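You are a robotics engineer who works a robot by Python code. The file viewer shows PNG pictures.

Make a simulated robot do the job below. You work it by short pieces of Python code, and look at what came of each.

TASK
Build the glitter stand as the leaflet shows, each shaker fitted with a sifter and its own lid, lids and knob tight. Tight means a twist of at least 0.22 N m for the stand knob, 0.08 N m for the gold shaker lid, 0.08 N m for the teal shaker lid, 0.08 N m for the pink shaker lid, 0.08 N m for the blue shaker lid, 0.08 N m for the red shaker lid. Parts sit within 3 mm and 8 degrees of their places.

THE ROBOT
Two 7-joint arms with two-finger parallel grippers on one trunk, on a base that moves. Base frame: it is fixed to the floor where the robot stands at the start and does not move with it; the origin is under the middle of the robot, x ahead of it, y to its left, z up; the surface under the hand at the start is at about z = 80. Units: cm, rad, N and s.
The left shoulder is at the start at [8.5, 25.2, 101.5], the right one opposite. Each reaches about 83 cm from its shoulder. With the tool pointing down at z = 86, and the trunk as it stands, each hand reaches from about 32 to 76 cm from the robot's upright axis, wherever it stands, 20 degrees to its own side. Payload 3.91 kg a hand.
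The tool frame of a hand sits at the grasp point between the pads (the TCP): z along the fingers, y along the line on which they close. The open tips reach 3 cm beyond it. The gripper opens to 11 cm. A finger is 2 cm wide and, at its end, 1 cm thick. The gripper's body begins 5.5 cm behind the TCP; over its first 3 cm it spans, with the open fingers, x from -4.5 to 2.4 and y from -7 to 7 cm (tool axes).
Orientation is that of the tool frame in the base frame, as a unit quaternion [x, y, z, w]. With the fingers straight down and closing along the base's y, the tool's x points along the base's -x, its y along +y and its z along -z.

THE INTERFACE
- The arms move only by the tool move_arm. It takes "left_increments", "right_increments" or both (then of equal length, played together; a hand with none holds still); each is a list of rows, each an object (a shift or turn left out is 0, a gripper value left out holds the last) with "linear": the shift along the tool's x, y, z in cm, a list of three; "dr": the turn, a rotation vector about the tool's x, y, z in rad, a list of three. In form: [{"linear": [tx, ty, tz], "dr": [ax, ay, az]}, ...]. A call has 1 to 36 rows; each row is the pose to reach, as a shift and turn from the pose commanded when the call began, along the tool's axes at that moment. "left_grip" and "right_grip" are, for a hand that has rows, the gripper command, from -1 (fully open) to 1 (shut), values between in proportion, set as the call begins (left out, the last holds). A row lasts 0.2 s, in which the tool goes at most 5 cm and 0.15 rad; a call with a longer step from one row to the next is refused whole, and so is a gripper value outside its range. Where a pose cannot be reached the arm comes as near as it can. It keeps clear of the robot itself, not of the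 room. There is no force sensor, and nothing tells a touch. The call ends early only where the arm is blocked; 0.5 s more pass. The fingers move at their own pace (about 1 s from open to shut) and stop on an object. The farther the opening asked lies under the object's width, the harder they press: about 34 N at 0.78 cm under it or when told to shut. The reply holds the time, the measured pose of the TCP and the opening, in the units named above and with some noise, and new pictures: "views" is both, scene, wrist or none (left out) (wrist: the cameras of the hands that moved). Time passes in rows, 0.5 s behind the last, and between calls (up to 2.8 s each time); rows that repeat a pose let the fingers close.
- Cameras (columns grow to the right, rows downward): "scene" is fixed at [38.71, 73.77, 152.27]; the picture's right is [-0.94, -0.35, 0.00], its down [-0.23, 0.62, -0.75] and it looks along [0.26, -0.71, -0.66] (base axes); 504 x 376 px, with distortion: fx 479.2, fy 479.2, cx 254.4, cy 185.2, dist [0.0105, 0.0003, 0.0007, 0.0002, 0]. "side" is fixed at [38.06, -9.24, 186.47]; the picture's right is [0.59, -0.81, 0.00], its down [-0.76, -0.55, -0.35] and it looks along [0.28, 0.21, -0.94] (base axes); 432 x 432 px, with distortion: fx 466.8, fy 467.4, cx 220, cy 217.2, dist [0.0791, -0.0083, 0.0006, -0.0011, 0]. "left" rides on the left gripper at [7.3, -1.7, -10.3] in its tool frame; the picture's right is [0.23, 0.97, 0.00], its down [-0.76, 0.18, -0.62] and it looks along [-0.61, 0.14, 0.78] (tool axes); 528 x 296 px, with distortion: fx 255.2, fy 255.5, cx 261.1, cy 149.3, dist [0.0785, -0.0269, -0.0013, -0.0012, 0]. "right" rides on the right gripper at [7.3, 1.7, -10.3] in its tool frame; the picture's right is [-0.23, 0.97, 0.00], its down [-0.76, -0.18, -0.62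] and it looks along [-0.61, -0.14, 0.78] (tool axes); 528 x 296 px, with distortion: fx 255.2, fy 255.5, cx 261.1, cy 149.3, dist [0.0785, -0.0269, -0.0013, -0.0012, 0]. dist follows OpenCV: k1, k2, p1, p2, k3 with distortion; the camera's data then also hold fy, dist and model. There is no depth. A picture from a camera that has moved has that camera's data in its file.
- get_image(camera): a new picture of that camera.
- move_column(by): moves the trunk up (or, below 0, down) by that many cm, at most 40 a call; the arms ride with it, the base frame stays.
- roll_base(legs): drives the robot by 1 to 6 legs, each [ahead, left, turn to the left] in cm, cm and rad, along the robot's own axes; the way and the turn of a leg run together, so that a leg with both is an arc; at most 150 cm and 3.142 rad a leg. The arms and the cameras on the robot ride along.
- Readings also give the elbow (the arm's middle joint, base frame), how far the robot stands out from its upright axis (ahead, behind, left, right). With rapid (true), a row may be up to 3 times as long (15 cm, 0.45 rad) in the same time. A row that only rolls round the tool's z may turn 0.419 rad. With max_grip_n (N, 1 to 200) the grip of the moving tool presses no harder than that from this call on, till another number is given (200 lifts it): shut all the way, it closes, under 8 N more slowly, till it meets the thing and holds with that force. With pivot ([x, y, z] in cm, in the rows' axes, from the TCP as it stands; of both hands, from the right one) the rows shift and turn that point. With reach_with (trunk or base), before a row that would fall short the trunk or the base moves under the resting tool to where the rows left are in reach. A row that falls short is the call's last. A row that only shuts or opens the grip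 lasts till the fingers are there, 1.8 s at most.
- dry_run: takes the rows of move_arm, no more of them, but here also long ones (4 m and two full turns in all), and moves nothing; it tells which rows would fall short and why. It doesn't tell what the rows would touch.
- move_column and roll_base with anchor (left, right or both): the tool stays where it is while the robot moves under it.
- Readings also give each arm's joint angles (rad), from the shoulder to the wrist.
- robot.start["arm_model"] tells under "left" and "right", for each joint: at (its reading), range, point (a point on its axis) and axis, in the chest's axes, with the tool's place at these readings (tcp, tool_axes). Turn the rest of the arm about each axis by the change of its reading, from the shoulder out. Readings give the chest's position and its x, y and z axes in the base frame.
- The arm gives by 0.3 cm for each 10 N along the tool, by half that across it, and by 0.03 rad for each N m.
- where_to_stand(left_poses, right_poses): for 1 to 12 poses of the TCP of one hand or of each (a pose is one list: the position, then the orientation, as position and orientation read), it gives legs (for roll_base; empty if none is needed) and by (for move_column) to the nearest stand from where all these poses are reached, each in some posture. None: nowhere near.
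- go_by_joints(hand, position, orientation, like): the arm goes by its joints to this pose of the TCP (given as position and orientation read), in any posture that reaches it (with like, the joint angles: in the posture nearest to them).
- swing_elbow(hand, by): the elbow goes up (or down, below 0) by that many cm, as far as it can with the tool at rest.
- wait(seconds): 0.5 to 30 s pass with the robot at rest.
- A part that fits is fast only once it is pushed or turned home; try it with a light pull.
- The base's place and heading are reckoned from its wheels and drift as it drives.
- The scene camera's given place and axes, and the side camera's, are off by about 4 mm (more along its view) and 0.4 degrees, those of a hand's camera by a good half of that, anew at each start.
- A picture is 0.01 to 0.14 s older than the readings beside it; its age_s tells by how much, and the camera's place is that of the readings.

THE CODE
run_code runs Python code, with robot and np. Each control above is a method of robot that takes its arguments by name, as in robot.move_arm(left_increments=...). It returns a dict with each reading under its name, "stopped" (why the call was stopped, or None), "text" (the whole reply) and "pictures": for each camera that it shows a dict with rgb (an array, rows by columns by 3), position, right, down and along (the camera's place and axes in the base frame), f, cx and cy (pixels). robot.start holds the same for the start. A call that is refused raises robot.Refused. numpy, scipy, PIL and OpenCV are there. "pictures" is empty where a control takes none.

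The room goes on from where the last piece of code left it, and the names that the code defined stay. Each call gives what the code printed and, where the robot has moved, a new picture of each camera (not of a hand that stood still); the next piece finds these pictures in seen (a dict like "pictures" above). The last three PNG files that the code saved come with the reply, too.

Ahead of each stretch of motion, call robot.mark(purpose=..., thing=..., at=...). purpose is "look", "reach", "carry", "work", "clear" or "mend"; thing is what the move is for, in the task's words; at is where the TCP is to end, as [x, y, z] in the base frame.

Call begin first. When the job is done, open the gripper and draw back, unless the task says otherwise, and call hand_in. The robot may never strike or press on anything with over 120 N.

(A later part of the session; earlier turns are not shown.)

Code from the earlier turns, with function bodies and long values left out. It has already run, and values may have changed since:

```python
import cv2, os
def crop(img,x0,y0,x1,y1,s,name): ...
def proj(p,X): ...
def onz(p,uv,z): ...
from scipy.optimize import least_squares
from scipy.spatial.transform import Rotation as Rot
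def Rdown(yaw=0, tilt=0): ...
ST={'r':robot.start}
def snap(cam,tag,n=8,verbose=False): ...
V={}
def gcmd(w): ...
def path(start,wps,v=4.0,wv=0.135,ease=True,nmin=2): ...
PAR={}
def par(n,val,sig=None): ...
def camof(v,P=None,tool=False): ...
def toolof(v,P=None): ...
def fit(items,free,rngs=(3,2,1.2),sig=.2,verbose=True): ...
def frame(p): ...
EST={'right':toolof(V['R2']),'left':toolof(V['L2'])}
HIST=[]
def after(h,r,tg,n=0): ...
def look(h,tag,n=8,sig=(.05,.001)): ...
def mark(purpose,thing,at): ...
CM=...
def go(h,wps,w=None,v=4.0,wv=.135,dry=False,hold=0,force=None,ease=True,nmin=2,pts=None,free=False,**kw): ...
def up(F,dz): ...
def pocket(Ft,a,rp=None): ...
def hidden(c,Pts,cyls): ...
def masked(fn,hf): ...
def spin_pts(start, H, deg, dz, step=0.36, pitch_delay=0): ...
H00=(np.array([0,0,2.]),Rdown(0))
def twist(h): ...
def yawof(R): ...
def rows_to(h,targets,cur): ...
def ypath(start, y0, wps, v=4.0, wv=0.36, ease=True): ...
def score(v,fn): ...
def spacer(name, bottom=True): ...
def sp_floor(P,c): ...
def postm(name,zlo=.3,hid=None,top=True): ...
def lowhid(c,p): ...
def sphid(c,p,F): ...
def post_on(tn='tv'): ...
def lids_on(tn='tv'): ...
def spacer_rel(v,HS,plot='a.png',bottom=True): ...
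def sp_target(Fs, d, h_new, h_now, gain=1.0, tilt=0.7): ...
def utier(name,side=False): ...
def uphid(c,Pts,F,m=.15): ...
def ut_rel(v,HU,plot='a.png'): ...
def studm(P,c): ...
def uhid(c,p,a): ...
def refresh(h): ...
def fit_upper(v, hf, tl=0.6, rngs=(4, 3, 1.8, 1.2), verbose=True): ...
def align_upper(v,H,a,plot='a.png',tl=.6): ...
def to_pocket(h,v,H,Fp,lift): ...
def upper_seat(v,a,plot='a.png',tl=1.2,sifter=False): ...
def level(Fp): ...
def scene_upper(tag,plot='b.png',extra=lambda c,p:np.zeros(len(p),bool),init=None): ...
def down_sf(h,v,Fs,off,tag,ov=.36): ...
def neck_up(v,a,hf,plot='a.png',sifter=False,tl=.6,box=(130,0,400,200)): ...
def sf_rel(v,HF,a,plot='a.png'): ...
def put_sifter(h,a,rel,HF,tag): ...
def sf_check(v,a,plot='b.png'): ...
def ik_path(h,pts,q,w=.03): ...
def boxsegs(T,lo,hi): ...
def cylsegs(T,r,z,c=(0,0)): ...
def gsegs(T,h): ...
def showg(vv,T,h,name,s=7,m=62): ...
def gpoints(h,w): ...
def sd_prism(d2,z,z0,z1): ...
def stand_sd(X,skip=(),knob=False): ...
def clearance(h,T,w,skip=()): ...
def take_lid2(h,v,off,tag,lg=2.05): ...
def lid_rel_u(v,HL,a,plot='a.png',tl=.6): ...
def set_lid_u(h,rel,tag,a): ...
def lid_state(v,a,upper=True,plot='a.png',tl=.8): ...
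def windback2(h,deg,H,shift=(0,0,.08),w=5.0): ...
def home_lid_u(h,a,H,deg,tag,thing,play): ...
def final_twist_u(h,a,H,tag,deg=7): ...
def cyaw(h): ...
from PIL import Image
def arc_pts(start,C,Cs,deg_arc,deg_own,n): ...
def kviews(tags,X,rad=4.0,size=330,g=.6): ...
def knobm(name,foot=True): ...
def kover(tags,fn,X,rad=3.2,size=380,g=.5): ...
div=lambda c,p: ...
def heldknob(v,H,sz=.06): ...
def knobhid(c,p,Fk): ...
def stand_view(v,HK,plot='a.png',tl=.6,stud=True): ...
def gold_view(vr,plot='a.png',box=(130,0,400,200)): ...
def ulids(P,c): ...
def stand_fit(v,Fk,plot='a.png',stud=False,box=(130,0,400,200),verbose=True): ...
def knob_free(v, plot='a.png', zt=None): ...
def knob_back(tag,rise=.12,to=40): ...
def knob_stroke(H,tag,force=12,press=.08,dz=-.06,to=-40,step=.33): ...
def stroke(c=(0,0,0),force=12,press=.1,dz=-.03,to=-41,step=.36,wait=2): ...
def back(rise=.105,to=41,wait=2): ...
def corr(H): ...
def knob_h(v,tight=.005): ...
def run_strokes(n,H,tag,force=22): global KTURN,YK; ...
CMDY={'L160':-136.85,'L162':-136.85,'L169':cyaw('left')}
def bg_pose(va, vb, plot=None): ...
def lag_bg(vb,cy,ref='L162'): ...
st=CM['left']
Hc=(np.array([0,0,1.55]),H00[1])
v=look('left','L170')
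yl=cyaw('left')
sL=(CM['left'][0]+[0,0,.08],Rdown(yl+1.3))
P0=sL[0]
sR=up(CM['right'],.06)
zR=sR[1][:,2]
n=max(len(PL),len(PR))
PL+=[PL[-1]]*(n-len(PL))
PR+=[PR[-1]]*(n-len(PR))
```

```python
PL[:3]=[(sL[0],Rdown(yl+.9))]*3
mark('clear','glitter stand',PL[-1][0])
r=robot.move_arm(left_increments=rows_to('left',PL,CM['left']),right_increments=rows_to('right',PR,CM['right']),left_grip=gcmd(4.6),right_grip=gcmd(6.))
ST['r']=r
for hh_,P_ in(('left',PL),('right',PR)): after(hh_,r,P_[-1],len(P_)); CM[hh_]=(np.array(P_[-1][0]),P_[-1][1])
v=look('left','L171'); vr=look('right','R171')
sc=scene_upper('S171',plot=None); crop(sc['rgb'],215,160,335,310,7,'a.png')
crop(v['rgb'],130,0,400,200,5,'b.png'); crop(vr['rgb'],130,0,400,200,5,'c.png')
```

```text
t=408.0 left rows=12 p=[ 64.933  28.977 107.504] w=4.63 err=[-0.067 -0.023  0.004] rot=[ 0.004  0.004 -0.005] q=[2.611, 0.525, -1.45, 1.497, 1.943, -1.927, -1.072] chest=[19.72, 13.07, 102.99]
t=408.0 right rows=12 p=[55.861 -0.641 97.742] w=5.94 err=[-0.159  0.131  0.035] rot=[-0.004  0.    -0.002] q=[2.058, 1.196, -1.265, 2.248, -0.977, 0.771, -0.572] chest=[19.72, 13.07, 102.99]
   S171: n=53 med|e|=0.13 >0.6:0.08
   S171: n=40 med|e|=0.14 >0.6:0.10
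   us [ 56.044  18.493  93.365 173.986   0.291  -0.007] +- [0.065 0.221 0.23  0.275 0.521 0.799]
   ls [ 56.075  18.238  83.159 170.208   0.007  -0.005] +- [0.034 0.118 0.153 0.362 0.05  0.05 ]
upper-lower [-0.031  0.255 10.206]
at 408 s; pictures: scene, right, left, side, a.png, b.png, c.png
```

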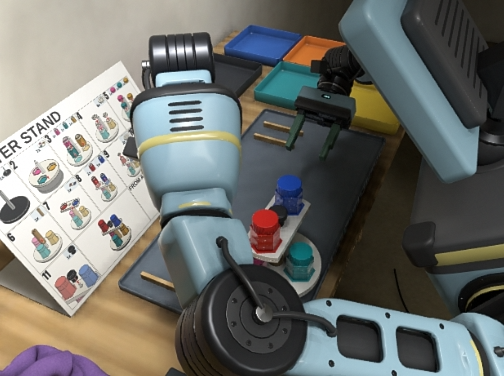

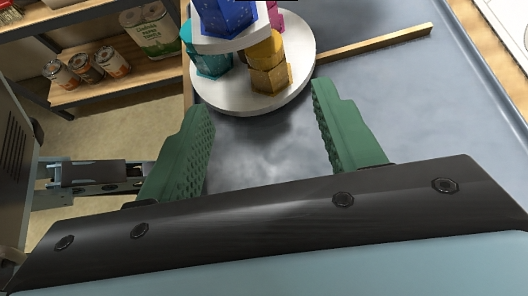

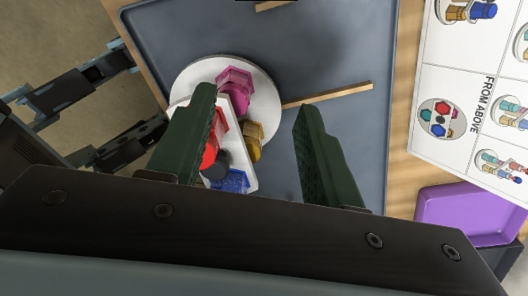

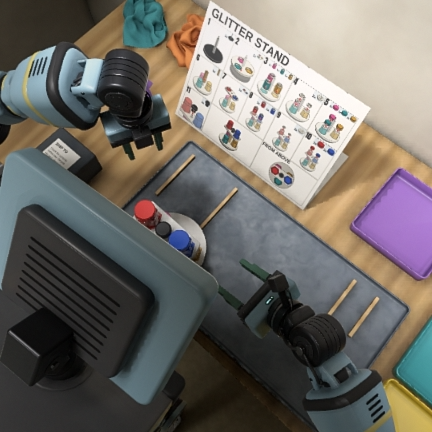

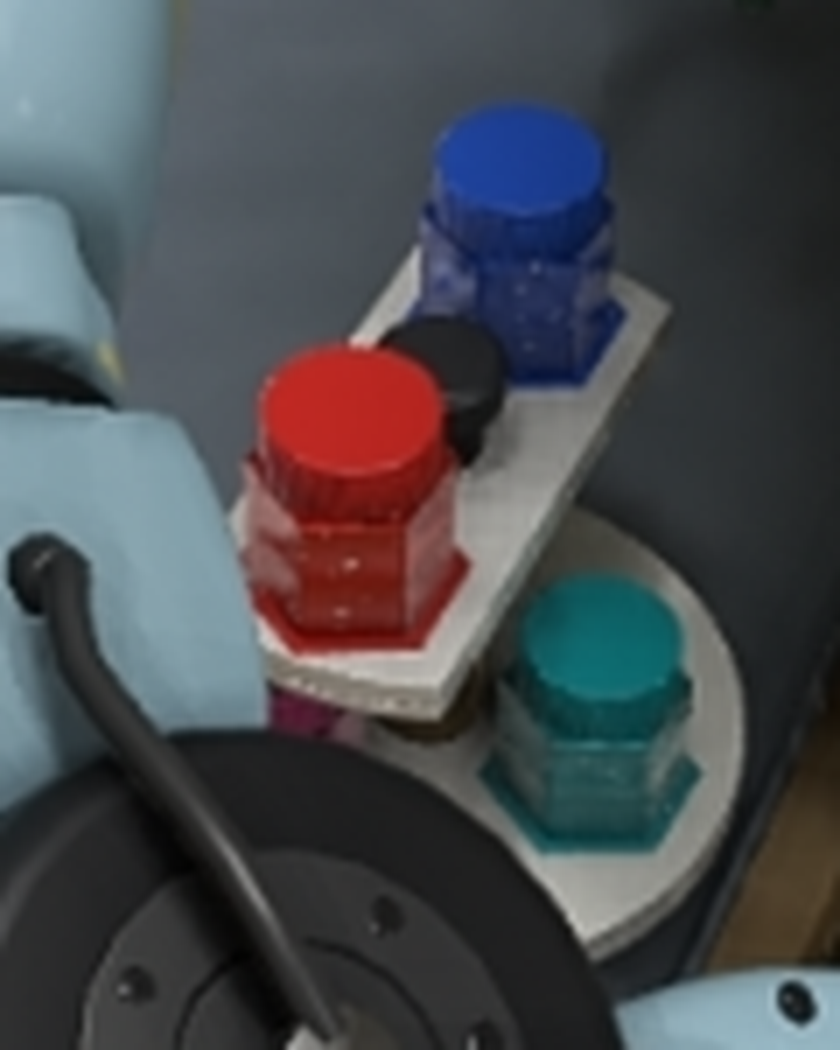

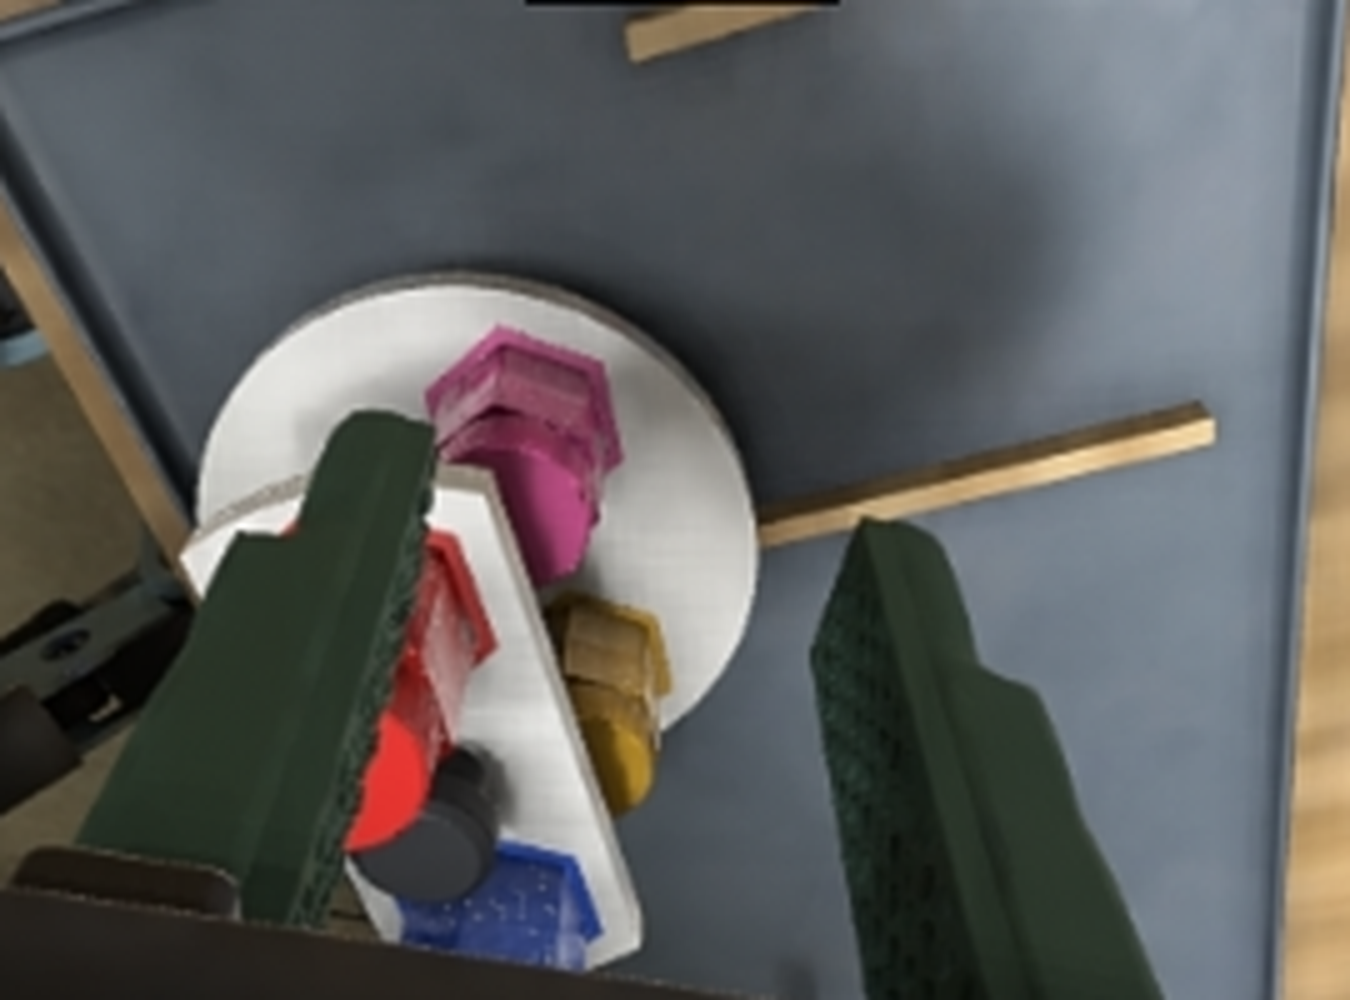

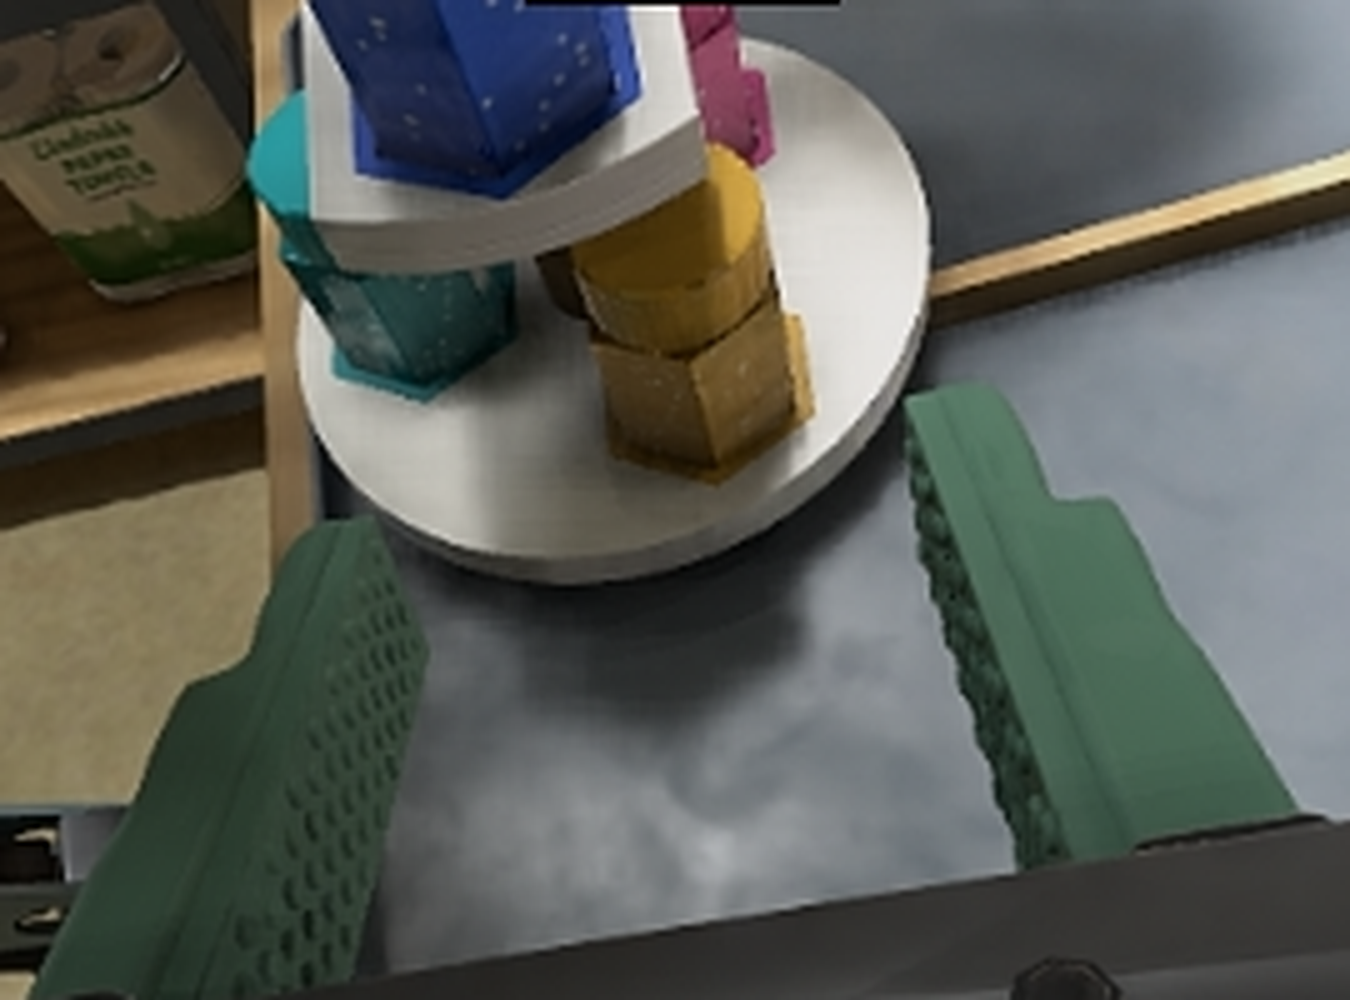

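```python
Hg,Xg,dy=gold_view(vr,'a.png')
Fk=(PAR['utier'][:3]+[0,0,2.89],np.eye(3)); S=stand_fit(v,Fk,plot=None)
par('kv',[*S[:2],S[2]+2.9,0,0,0],[.05,.05,.3,.01,.5,.5]); Fr=pocket(frame(PAR['tv']),270)
f=masked(knobm('kv',False),lambda c,p:hidden(c,p,[(Fr[0][:2],2.25,S[2]+3.8,S[2]+5.5)])); fit([(v,f)],['kv'],(2.5,1.5,1.2)); print('knob',PAR['kv'][:3]-S)
# leaflet panel, rectified
c=camof(v); A=np.array([86.194,40.322,80.37]); B=np.array([82.854,-1.212,81.79]); B[2]=A[2]=81.0; C=np.array([97.611,-2.076,106.5])
ex=(B-A)/np.linalg.norm(B-A); ey=C-B; ey-=ex*(ey@ex); ey/=np.linalg.norm(ey)
uu,ww=np.meshgrid(np.linspace(24,42,720),np.linspace(11,-2,520)); X=A+uu[...,None]*ex+ww[...,None]*ey
uv=proj(c,X.reshape(-1,3)).reshape(520,720,2).astype(np.float32)
Image.fromarray(cv2.remap(v['rgb'],uv[...,0],uv[...,1],cv2.INTER_CUBIC)).save('b.png')
sd=snap('side','D171',10); crop(sd['rgb'],120,150,320,280,6,'c.png')
for k,(nm,a) in {'teal':('tier',0),'gold':('tier',120),'pink':('tier',240),'red':('utier',270),'blue':('utier',90)}.items(): print(k,round((PAR[nm][3]+a)%360))
```

```text
R171: n=51 med|e|=0.09 >0.6:0.00
   R171: n=60 med|e|=0.32 >0.6:0.28
   tv [ 55.979  18.665  83.505 171.329   0.015   0.014] +- [0.011 0.036 0.039 0.157 0.094 0.089]
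   so [-0.047  0.044 -0.022  0.417 -0.623 -0.081] +- [0.026 0.041 0.036 0.654 0.372 0.291]
   lz [0.616] +- [0.028]
axis in tool [-0.     0.045 16.922] height over tier 6.24 flats off -1.1
   L171: n=13 med|e|=0.08 >0.6:0.00
   L171: n=99 med|e|=0.25 >0.6:0.28
   L171: n=17 med|e|=0.31 >0.6:0.24
   tv [ 55.897  18.666  93.388 173.656  -0.069   0.203] +- [0.025 0.044 0.054 0.221 0.307 0.263]
   lo [ -0.008   0.012 -10.025 171.35 ] +- [0.021 0.029 0.034 0.181]
   uld [-0.041  0.002  0.     0.   ] +- [0.027 0.033 0.035 0.035]
   L171: n=30 med|e|=0.17 >0.6:0.07
   kv [55.855 18.682 96.434 -0.     0.087  0.061] +- [0.029 0.043 0.06  0.01  0.488 0.48 ]
knob [-0.042  0.016  3.046]
teal 171
gold 291
pink 51
red 84
blue 264
at 408 s; pictures: a.png, b.png, c.png
```

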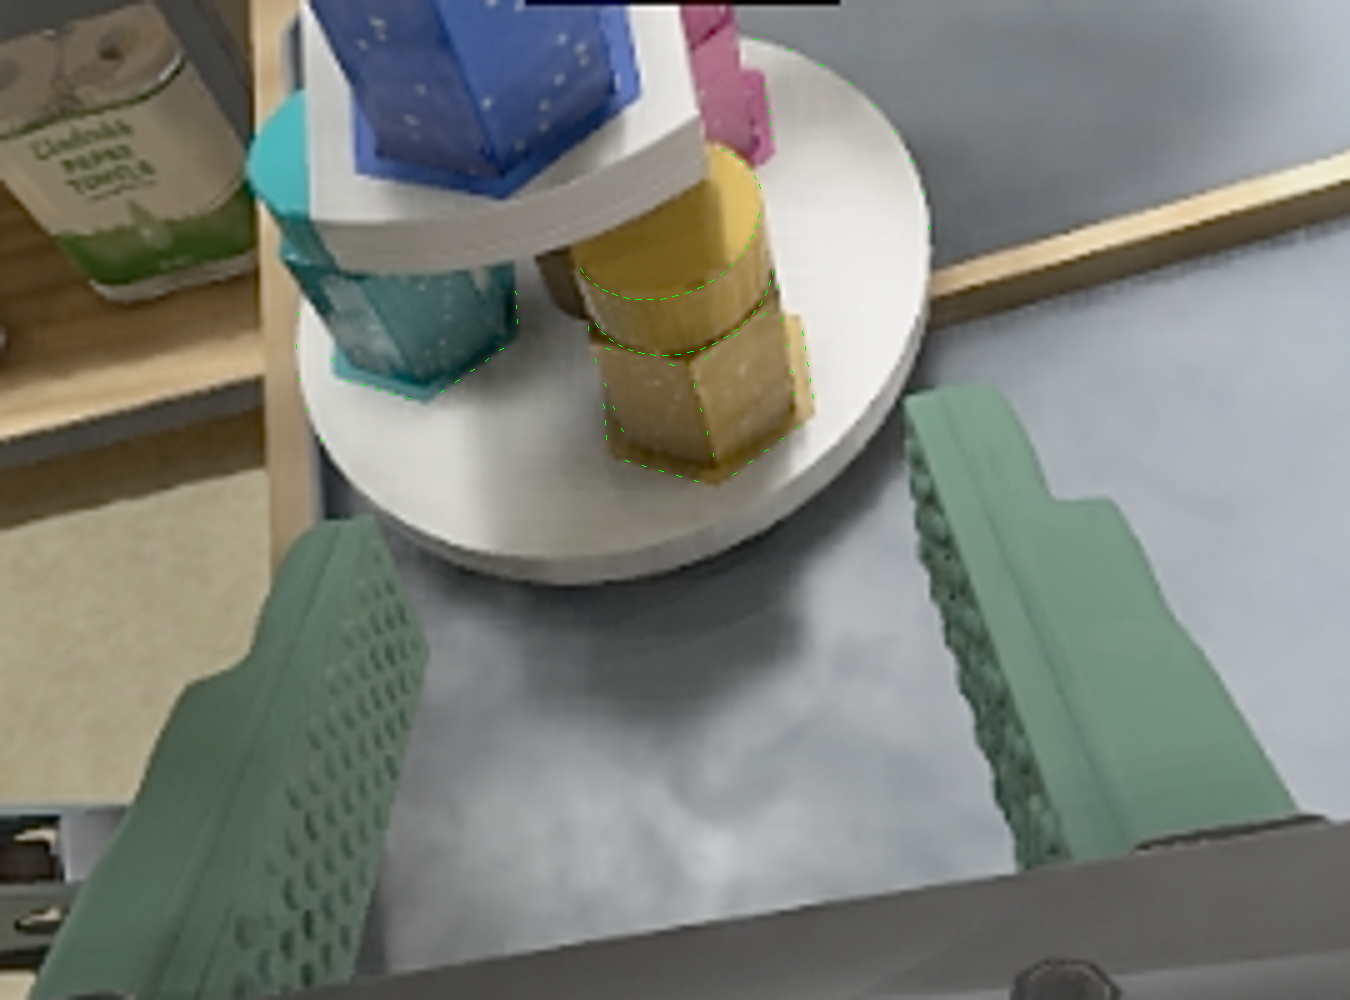

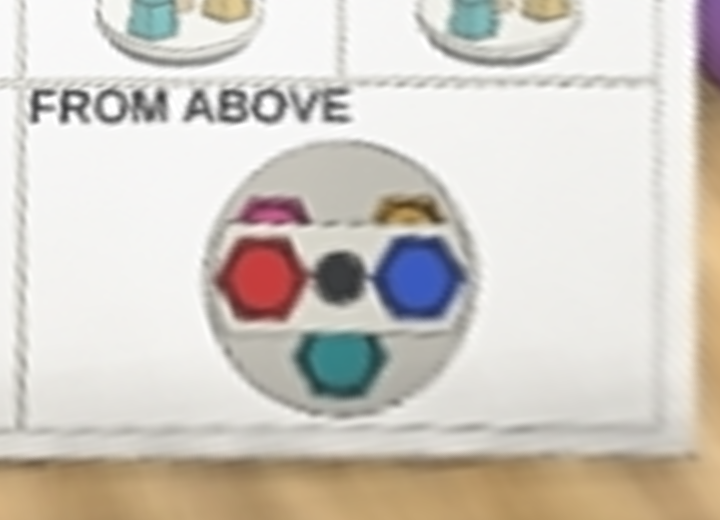

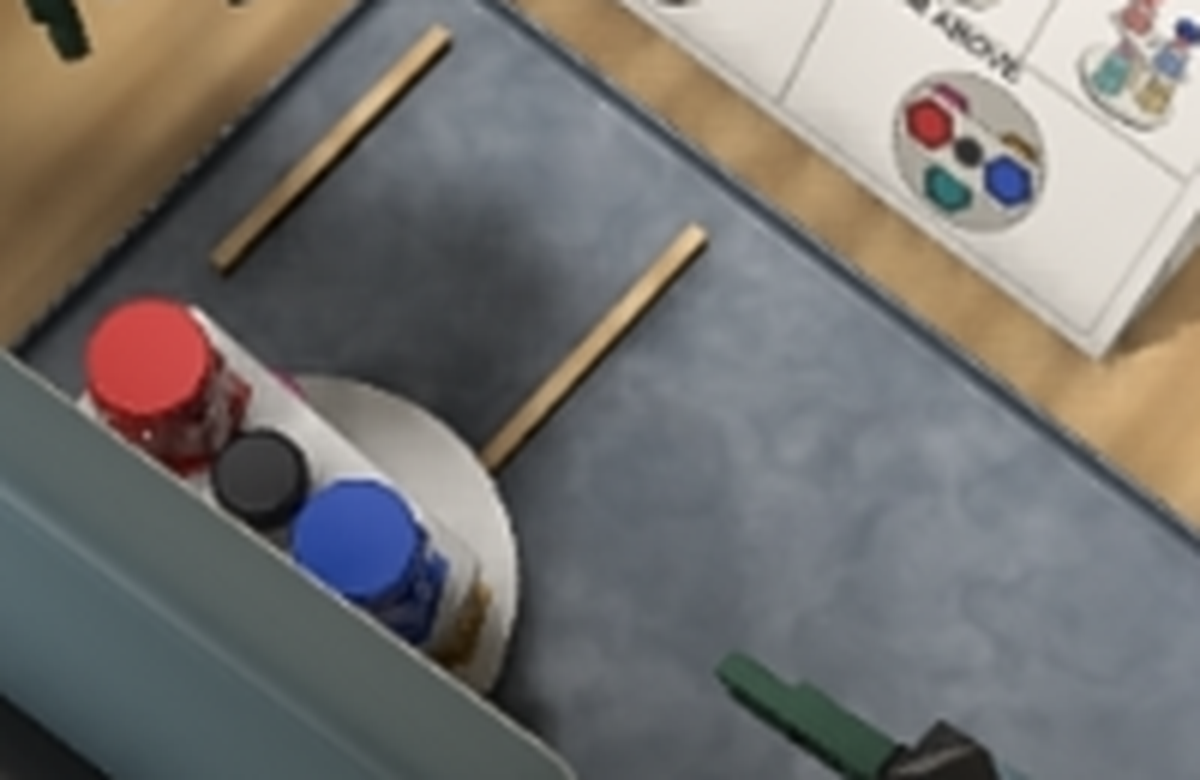

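Request:
hand_in()

```text
Handed in.
```

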